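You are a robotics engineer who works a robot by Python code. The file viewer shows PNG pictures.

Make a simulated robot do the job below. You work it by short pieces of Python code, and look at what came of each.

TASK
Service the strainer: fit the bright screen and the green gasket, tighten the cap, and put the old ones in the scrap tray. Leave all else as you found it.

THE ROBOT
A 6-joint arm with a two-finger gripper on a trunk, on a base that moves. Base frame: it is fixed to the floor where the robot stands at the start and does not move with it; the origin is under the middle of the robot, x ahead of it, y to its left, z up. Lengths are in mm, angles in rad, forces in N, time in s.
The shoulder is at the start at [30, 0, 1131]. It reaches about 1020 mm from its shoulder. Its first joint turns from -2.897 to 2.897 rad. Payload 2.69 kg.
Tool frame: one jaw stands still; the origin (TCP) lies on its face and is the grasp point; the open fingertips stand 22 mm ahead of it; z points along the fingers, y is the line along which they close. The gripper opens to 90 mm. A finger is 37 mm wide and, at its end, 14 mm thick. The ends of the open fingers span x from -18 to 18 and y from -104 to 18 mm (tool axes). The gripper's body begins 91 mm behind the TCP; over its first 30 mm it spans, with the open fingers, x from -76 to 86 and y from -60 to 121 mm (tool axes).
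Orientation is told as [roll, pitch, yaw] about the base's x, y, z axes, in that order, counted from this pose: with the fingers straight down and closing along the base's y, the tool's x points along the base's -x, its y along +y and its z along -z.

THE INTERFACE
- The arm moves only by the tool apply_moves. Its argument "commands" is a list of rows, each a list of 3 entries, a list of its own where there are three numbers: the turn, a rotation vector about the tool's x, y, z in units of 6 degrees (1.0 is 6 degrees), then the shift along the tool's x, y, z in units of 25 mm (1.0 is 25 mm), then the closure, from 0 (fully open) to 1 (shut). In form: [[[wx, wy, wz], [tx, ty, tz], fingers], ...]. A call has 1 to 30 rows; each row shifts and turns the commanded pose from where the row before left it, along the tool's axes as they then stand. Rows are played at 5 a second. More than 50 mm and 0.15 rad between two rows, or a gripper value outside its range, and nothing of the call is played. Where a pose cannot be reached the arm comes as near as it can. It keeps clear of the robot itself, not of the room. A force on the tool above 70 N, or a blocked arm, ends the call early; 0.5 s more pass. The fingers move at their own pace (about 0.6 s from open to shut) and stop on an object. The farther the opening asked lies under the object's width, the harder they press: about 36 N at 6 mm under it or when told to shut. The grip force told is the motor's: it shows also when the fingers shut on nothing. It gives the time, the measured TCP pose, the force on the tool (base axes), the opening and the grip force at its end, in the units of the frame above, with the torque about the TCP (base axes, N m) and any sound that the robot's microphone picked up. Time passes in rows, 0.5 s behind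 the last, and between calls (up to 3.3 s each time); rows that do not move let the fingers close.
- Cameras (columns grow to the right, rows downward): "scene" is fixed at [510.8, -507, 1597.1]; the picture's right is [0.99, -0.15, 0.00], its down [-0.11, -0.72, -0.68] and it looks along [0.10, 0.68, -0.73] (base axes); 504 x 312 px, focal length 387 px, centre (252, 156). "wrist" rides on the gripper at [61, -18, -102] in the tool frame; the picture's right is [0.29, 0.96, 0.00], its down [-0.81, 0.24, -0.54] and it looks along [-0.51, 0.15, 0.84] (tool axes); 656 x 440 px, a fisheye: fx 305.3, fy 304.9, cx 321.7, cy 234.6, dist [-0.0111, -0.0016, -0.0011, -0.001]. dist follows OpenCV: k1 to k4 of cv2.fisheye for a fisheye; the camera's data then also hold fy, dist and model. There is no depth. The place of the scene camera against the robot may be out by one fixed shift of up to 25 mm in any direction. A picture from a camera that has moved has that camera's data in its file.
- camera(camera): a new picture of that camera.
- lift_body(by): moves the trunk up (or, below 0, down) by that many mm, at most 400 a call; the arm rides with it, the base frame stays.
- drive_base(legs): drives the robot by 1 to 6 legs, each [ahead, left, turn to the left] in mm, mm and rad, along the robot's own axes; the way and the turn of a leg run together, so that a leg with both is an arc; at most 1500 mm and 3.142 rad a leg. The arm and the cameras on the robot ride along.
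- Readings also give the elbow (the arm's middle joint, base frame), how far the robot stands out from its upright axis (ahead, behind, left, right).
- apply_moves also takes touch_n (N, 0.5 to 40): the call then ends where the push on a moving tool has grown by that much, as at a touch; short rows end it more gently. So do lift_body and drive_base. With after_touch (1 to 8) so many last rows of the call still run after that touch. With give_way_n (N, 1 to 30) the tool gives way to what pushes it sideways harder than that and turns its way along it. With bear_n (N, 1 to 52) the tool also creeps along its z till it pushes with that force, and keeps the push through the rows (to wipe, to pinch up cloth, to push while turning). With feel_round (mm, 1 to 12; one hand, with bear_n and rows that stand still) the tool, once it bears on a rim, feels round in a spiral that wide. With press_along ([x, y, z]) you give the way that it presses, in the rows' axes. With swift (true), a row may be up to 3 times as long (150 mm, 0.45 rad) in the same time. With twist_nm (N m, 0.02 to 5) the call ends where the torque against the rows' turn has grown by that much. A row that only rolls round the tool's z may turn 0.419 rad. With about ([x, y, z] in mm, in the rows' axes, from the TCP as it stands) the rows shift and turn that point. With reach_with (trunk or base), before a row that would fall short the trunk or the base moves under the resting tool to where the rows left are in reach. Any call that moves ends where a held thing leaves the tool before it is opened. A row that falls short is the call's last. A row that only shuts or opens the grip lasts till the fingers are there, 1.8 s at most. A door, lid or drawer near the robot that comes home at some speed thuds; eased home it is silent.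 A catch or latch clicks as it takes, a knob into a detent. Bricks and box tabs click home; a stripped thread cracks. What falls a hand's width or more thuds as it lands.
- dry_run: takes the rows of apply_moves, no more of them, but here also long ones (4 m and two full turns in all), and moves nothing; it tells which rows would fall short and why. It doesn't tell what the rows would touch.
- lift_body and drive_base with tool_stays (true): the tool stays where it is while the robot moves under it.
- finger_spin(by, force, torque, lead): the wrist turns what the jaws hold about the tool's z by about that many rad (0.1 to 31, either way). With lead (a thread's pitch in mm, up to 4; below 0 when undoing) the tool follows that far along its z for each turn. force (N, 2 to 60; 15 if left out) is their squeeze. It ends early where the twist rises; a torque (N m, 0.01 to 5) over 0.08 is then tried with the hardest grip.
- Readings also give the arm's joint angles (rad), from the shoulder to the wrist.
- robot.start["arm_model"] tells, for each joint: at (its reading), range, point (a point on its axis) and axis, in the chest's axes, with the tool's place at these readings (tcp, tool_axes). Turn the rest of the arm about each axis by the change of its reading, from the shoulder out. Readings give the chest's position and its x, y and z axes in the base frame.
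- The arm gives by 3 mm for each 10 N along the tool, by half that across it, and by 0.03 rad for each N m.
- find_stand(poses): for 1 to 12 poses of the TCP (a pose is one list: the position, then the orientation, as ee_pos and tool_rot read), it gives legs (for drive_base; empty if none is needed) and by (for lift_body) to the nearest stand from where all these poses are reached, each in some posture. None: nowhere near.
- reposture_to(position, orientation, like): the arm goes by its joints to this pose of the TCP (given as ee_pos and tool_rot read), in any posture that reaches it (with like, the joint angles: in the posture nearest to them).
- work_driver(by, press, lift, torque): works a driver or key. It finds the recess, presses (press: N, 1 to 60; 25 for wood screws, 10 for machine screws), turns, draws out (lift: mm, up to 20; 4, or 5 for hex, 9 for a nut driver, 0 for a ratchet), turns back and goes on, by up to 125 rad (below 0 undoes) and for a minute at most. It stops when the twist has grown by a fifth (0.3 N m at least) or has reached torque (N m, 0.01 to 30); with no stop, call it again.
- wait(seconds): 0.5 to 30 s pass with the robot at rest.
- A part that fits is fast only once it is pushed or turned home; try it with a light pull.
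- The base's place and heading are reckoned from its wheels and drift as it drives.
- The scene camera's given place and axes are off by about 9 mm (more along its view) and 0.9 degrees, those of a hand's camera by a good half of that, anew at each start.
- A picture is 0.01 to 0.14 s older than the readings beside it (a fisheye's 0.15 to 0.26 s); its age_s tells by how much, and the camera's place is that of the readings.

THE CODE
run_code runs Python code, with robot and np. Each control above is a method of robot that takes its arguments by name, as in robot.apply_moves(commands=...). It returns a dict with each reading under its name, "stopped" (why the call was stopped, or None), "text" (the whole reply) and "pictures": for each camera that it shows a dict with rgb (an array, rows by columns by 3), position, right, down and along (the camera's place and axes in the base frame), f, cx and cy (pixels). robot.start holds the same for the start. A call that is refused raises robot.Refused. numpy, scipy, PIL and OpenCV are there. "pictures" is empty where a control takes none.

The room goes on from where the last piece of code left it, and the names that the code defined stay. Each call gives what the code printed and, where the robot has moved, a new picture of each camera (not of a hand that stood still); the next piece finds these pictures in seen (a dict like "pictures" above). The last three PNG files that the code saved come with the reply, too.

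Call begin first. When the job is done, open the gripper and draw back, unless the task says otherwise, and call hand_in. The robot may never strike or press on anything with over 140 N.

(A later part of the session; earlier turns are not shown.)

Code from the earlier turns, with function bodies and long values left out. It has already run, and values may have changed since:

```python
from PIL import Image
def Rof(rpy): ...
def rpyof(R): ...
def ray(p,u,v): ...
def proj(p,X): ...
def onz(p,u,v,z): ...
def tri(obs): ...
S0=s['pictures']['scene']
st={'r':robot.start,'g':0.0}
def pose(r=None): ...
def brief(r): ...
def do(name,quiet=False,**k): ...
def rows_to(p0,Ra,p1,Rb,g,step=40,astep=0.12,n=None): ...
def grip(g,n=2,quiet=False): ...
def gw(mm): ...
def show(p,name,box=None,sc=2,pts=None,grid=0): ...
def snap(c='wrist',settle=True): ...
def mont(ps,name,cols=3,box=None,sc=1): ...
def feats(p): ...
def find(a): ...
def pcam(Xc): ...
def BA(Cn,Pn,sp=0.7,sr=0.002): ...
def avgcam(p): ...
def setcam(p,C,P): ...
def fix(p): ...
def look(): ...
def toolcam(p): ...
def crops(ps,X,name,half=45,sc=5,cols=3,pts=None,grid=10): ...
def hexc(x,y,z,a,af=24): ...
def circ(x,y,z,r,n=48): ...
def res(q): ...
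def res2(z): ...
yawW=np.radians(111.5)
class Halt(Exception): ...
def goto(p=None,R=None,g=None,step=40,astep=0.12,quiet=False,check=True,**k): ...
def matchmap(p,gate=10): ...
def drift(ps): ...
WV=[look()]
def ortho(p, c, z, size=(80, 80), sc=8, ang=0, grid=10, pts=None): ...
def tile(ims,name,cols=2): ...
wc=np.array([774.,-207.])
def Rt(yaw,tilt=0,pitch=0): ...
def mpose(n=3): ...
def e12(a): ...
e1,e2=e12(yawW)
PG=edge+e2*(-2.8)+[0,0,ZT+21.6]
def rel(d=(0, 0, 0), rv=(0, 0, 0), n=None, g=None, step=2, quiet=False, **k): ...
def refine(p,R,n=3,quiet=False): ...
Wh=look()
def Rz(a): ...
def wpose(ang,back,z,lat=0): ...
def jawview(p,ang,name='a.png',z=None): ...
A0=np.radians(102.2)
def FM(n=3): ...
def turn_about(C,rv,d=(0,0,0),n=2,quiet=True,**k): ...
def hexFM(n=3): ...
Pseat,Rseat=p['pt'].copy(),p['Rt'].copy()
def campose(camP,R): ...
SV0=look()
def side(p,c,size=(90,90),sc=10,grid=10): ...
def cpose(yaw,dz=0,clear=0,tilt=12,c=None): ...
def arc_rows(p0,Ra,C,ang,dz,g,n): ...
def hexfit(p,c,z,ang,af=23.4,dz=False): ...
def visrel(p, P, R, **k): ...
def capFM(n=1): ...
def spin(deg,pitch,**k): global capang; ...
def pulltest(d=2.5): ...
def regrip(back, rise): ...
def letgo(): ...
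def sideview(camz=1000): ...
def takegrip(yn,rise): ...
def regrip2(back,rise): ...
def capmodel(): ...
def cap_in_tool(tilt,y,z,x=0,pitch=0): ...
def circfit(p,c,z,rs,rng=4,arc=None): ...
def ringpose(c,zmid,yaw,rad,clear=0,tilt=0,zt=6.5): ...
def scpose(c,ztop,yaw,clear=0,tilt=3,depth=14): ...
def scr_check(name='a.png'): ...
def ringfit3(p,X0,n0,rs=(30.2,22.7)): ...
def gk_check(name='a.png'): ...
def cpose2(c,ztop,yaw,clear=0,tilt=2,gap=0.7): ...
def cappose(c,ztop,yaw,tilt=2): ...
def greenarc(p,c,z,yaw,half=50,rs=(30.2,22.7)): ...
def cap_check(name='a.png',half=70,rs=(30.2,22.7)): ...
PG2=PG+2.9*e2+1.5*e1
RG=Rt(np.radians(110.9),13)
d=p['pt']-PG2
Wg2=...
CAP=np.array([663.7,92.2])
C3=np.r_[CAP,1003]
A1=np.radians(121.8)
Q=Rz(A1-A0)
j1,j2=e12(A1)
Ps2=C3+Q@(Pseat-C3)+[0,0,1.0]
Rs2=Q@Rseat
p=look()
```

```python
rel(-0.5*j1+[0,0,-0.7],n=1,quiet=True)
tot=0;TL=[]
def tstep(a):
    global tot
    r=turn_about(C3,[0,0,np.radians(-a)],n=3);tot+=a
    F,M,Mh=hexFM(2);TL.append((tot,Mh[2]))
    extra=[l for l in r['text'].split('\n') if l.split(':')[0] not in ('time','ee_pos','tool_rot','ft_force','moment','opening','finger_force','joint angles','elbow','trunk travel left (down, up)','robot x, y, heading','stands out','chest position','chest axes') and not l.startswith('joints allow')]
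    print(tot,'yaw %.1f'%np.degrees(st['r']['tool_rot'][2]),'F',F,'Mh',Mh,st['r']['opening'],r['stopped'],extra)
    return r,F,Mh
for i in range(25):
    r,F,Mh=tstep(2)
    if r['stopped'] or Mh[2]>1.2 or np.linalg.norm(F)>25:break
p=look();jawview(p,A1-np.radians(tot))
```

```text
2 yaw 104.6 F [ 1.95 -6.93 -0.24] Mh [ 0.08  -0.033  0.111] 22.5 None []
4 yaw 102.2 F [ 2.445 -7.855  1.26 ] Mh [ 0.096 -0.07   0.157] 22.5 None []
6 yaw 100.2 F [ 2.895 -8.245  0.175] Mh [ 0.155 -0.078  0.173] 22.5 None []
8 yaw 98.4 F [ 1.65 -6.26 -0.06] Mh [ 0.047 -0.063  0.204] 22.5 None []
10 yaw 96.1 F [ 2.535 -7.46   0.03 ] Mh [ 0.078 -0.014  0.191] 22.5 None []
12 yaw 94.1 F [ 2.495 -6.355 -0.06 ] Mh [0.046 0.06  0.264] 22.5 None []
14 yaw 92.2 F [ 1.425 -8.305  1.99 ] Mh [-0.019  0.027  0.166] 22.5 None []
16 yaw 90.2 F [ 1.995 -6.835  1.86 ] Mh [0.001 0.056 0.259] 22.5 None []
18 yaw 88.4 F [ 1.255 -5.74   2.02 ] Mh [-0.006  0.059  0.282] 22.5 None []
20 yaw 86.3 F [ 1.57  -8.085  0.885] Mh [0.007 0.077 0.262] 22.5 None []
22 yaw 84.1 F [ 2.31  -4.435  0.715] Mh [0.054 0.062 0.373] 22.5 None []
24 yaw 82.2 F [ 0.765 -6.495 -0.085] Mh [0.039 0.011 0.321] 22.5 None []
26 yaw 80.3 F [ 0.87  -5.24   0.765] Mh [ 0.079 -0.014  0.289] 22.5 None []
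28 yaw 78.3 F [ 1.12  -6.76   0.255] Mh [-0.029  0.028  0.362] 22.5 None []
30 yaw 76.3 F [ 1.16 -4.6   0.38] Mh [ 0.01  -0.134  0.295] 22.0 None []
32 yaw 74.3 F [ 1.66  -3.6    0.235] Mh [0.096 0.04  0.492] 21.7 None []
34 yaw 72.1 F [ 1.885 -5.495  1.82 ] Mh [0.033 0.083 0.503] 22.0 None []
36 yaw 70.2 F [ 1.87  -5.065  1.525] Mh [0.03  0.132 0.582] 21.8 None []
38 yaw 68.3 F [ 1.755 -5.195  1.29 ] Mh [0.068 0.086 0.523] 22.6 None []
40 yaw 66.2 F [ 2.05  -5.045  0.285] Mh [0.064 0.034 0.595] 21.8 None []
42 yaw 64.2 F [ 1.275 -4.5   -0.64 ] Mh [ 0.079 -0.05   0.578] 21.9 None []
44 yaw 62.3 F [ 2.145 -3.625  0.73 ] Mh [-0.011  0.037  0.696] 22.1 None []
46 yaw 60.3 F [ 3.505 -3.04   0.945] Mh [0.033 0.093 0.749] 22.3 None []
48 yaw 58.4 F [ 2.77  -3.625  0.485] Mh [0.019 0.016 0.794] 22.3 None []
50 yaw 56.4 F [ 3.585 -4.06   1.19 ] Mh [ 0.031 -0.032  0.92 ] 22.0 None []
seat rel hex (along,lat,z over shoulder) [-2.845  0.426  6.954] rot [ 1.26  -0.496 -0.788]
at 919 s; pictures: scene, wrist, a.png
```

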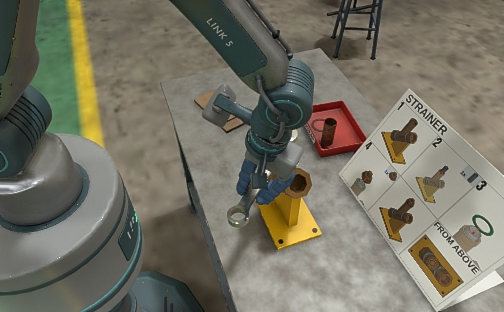

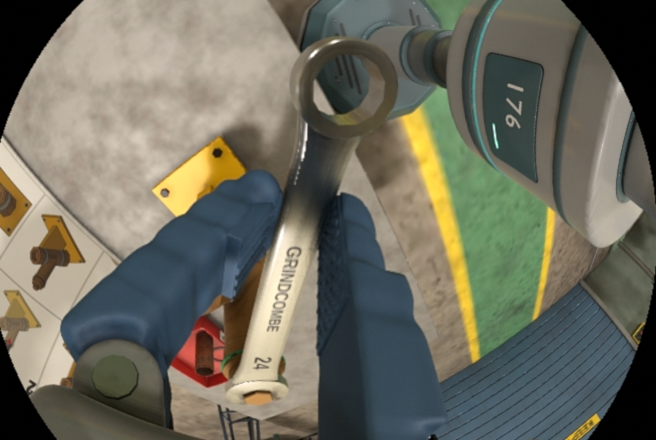

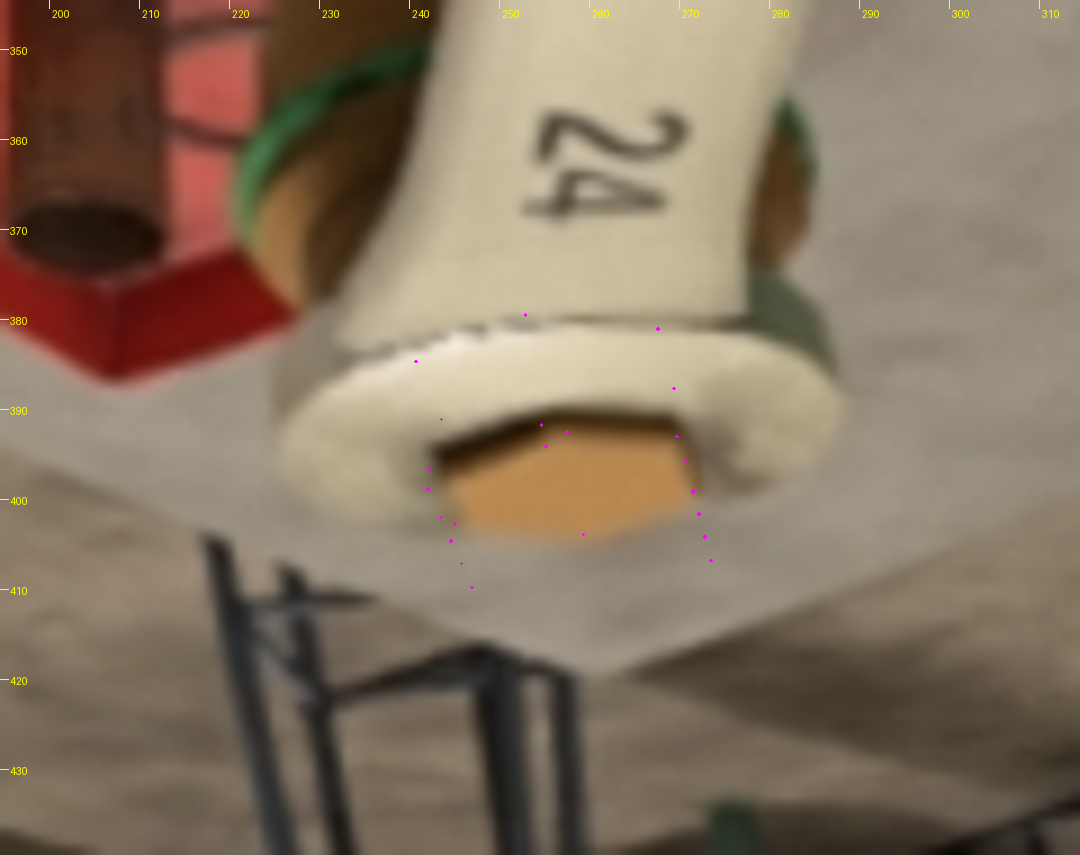

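```python
def Mhex(r):
    p0,R=pose(r);F=np.array(r['ft_force'])-[0,0,-2.8];M=np.array(r['moment'])-np.cross(R@np.array([-68,-12,14])/1000,[0,0,-2.8])
    return F,M+np.cross((p0-C3)/1000,F)
print('now',hexFM(3))
r=turn_about(C3,[0,0,np.radians(-1)],d=[0,0,-1.5],n=2);tot+=1
print('at once',Mhex(r),r['tool_rot'],r['stopped'])
for i in range(5):
    r=do('wait',quiet=True,seconds=0.5);print(r['time'],Mhex(r))
print(hexFM(3))
```

```text
now (array([ 1.17 , -3.87 ,  1.483]), array([ 0.162, -0.138, -0.157]), array([0.031, 0.04 , 0.41 ]))
at once (array([ 1.9, -3.8,  2.8]), array([-0.117,  0.226,  0.866])) [0.256, -0.002, 0.972] None
922.0 (array([ 1.4, -3.3,  2.1]), array([0.042, 0.09 , 0.609]))
922.5 (array([ 0.9, -3.7,  1.6]), array([0.115, 0.008, 0.577]))
923.0 (array([-0.1, -3.8,  1.5]), array([ 0.172, -0.004,  0.409]))
923.5 (array([ 0.3, -3.5,  1.5]), array([0.076, 0.045, 0.378]))
924.1 (array([ 0.4, -2.7,  1.9]), array([0.099, 0.039, 0.27 ]))
(array([-0.087, -3.03 ,  2.353]), array([ 0.271, -0.16 , -0.03 ]), array([-0.008,  0.082,  0.272]))
at 926 s; pictures: scene, wrist
```

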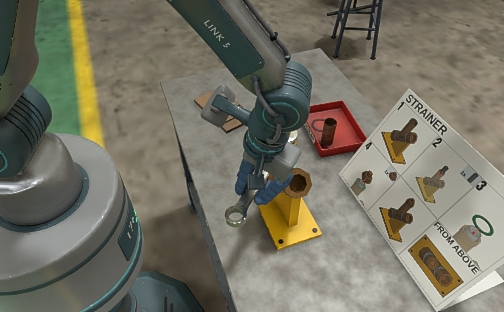

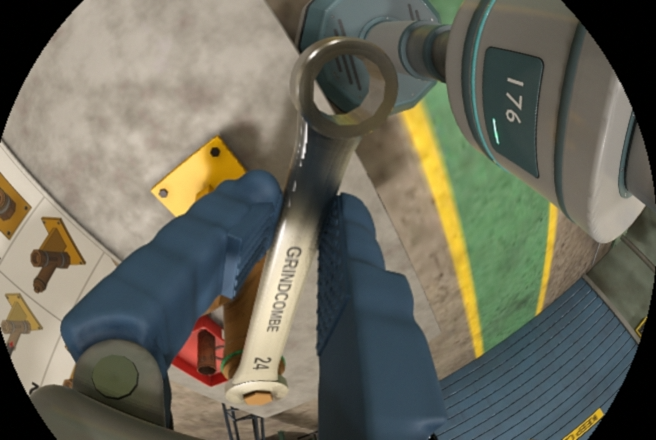

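```python
k1,k2=e12(A1-np.radians(tot))
turn_about(C3,[0,0,np.radians(0.8)],n=2);print(hexFM(2))
r=rel(-40*k1,step=2.5,touch_n=12);print(FM(1))
assert not r['stopped']
rel([0,0,45],step=15,quiet=True)
PW2=Wg2['pt']-3.5*e2;RW2=Wg2['Rt']
goto([680,-230,1065],Rt(1.6,13),quiet=True)
goto([PW2[0],PW2[1],1000],RW2,quiet=True)
goto(PW2+[0,0,25],RW2,quiet=True)
r=rel([0,0,-30],step=1.5,touch_n=3.5)
print(pose()[0]-PW2,FM(2))
```

```text
(array([-1.715, -3.27 ,  1.59 ]), array([ 0.165, -0.14 , -0.06 ]), array([-0.004, -0.014,  0.017]))
t 930.9 pos [547.6, -92.5, 1025.3] rot [0.254, 0.007, 0.979] F [-1.5, 0.7, -2.9] M [-0.18, 0.08, 0.02] open 22.0 ff 33.9 stop None
    joints allow a turn about the tool's z of: [4.189, -1.571]
(array([-0.1 ,  0.28, -2.77]), array([-0.14,  0.14,  0.03]))
t 941.3 pos [789.0, -260.4, 764.7] rot [0.242, -0.008, 1.924] F [0.2, 1.0, 2.1] M [0.06, 0.18, 0.09] open 22.0 ff 33.6 stop stopped in row 18: the force on the tool changed by as much as was asked; the commanded pose now lies on the row's line, as far along as the tool got
    joints allow a turn about the tool's z of: [5.061, -0.698] | stopped in row 18: the force on the tool changed by as much as was asked; the commanded pose now lies on the row's line, as far along as the tool got
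[ 2.311 -0.375  1.843] (array([ 0.015,  0.435, -0.665]), array([ 0.04,  0.08, -0.02]))
at 942 s; pictures: scene, wrist
```

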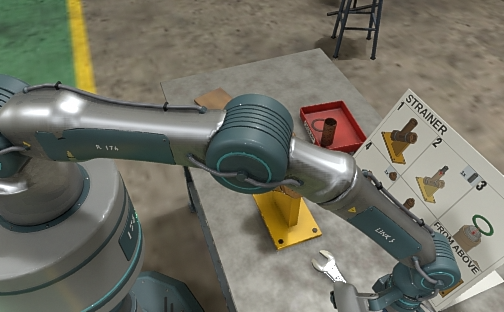

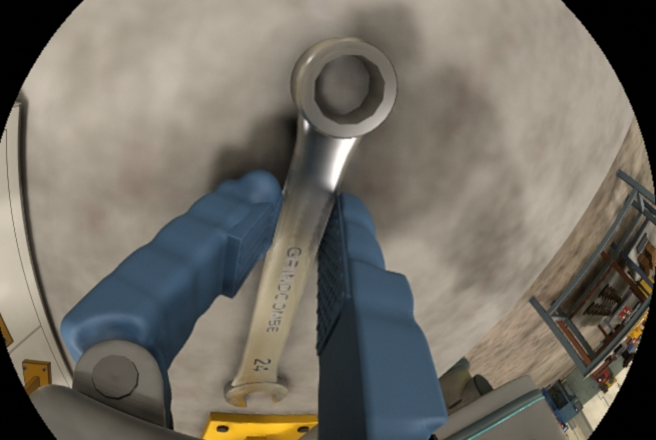

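```python
rel([0,0,0.3],n=3,g=gw(27),quiet=True)
rel(2*e2+[0,0,1],n=2,quiet=True)
rel([0,0,50],step=8,quiet=True)
goto([760,-215,860],Rt(yawW),quiet=True)
q=look()
tile([ortho(v,wc,749.3,(310,70),5,yawW) for v in (WV[1],q)],'c.png',1)
goto([740,-220,1100],Rt(1.6),g=0,quiet=True)
R=Rt(0.5);goto([650,60,1110],R,quiet=True);goto(np.r_[CAP,1010]-R@np.array([62,-24,55]),R,quiet=True);q=look()
c,a=hexfit(q,CAP,1010,np.radians(72));print(c,np.degrees(a))
ortho(q,CAP,976,(90,90),9,0).save('b.png')
SV5=sideview(985)
tile([side(SV0,np.r_[CAP,985],sc=8),side(SV5,np.r_[CAP,985],sc=8)],'a.png')
```

```text
[661.729  91.67 ] 74.22149766446262
at 965 s; pictures: scene, wrist, c.png, b.png, a.png
```

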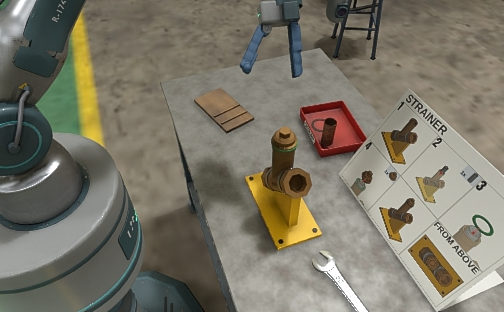

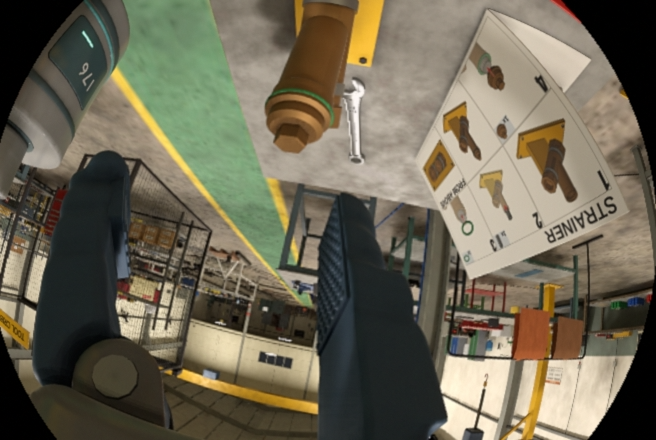

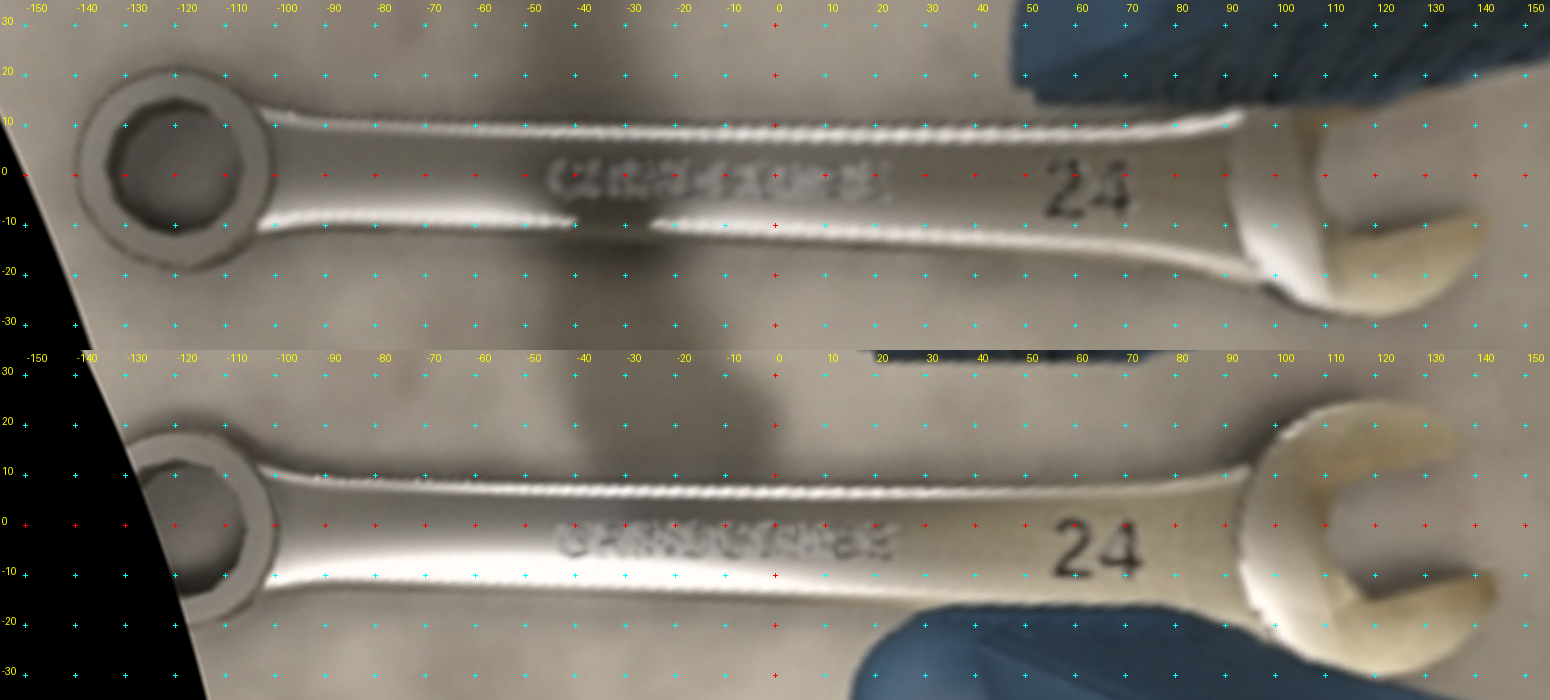

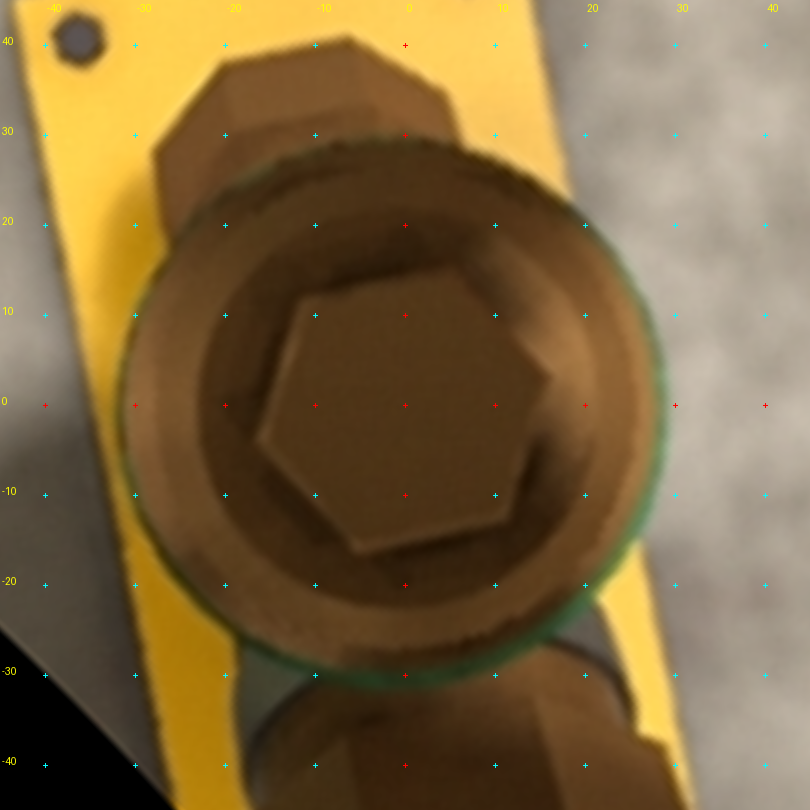

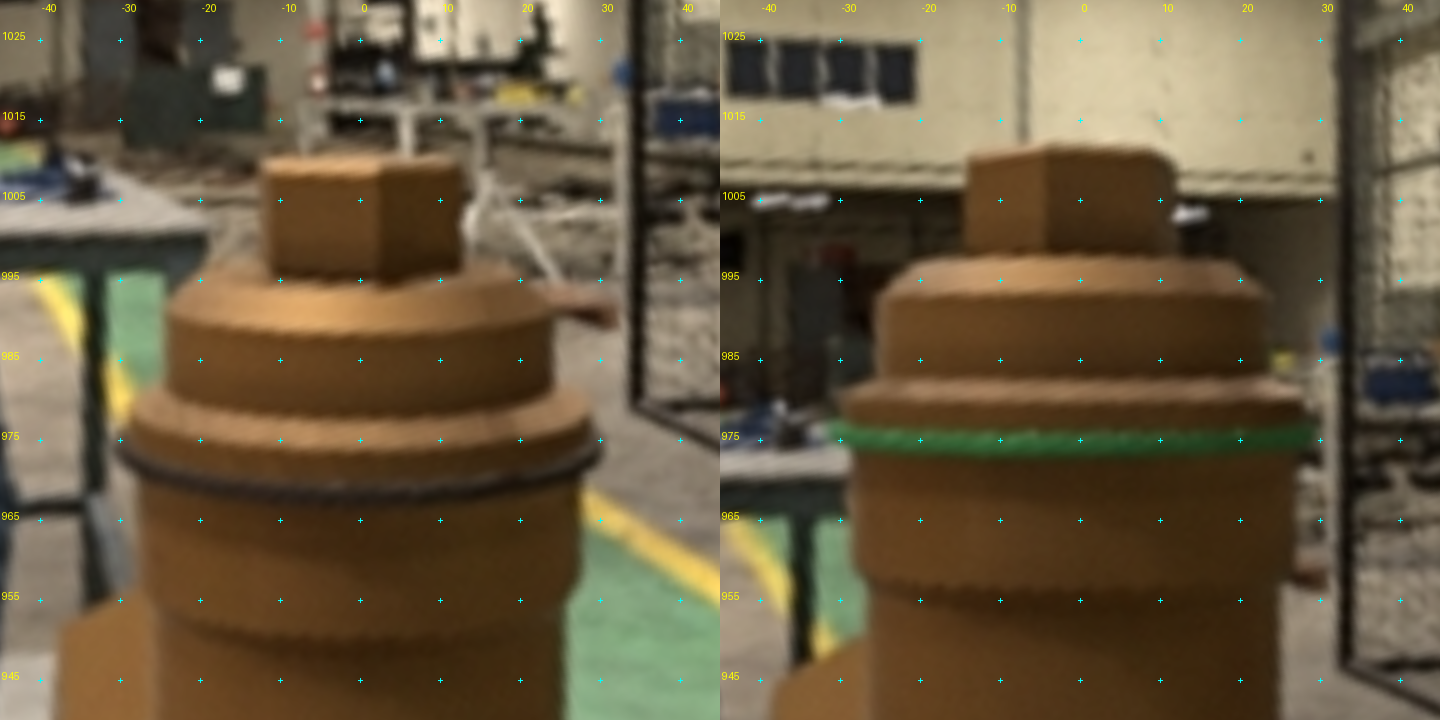

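```python
goto([560,300,1150],Rt(0),g=0,quiet=True)
r=goto([470,330,1150],Rt(0),g=0)
q=snap('scene')
a=Image.fromarray(S0['rgb']).crop((170,60,400,312)).resize((920,1008),Image.LANCZOS);b=Image.fromarray(q['rgb']).crop((170,60,400,312)).resize((920,1008),Image.LANCZOS)
tile([a,b],'a.png')
```

```text
t 969.8 pos [469.8, 330.1, 1149.7] rot [-0.002, -0.001, -0.005] F [-0.3, 0.4, -0.2] M [0.01, 0.01, 0.02] open 89.5 ff 0.1 stop None
    joints allow a turn about the tool's z of: [2.094, -3.84]
at 970 s; pictures: scene, wrist, a.png
```

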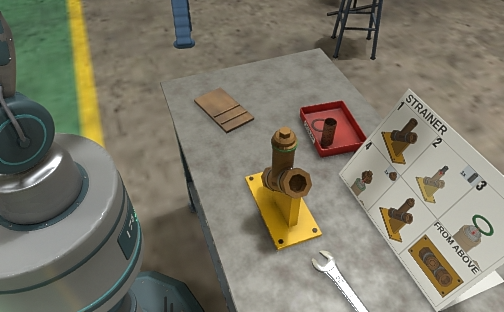

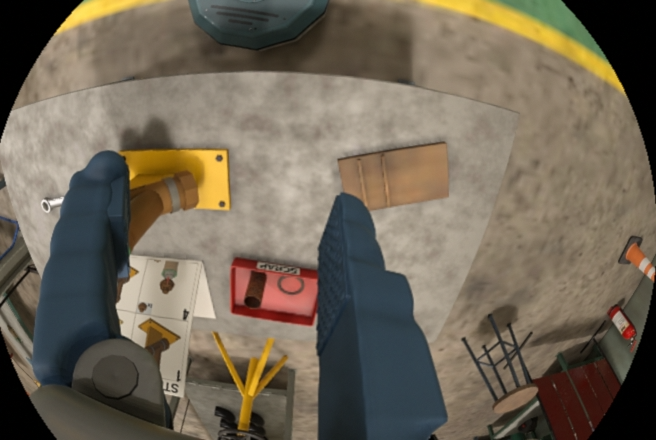

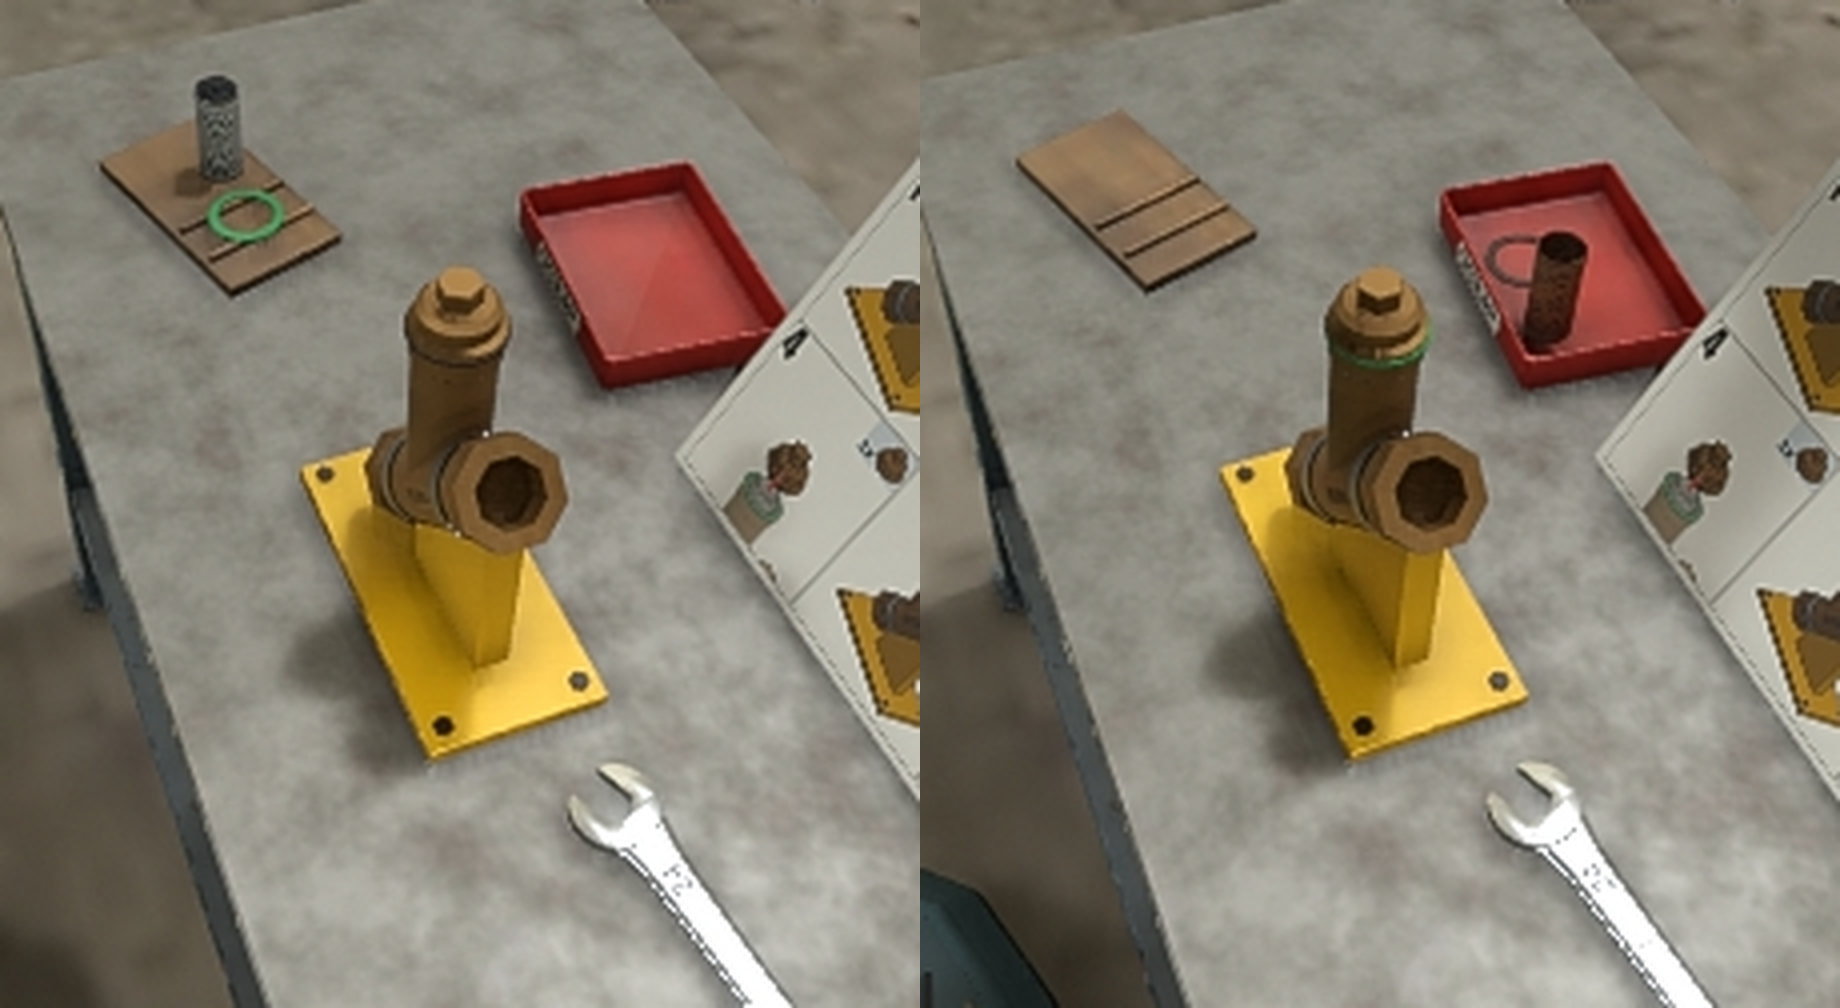

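Request:
hand_in()

```text
Handed in.
```

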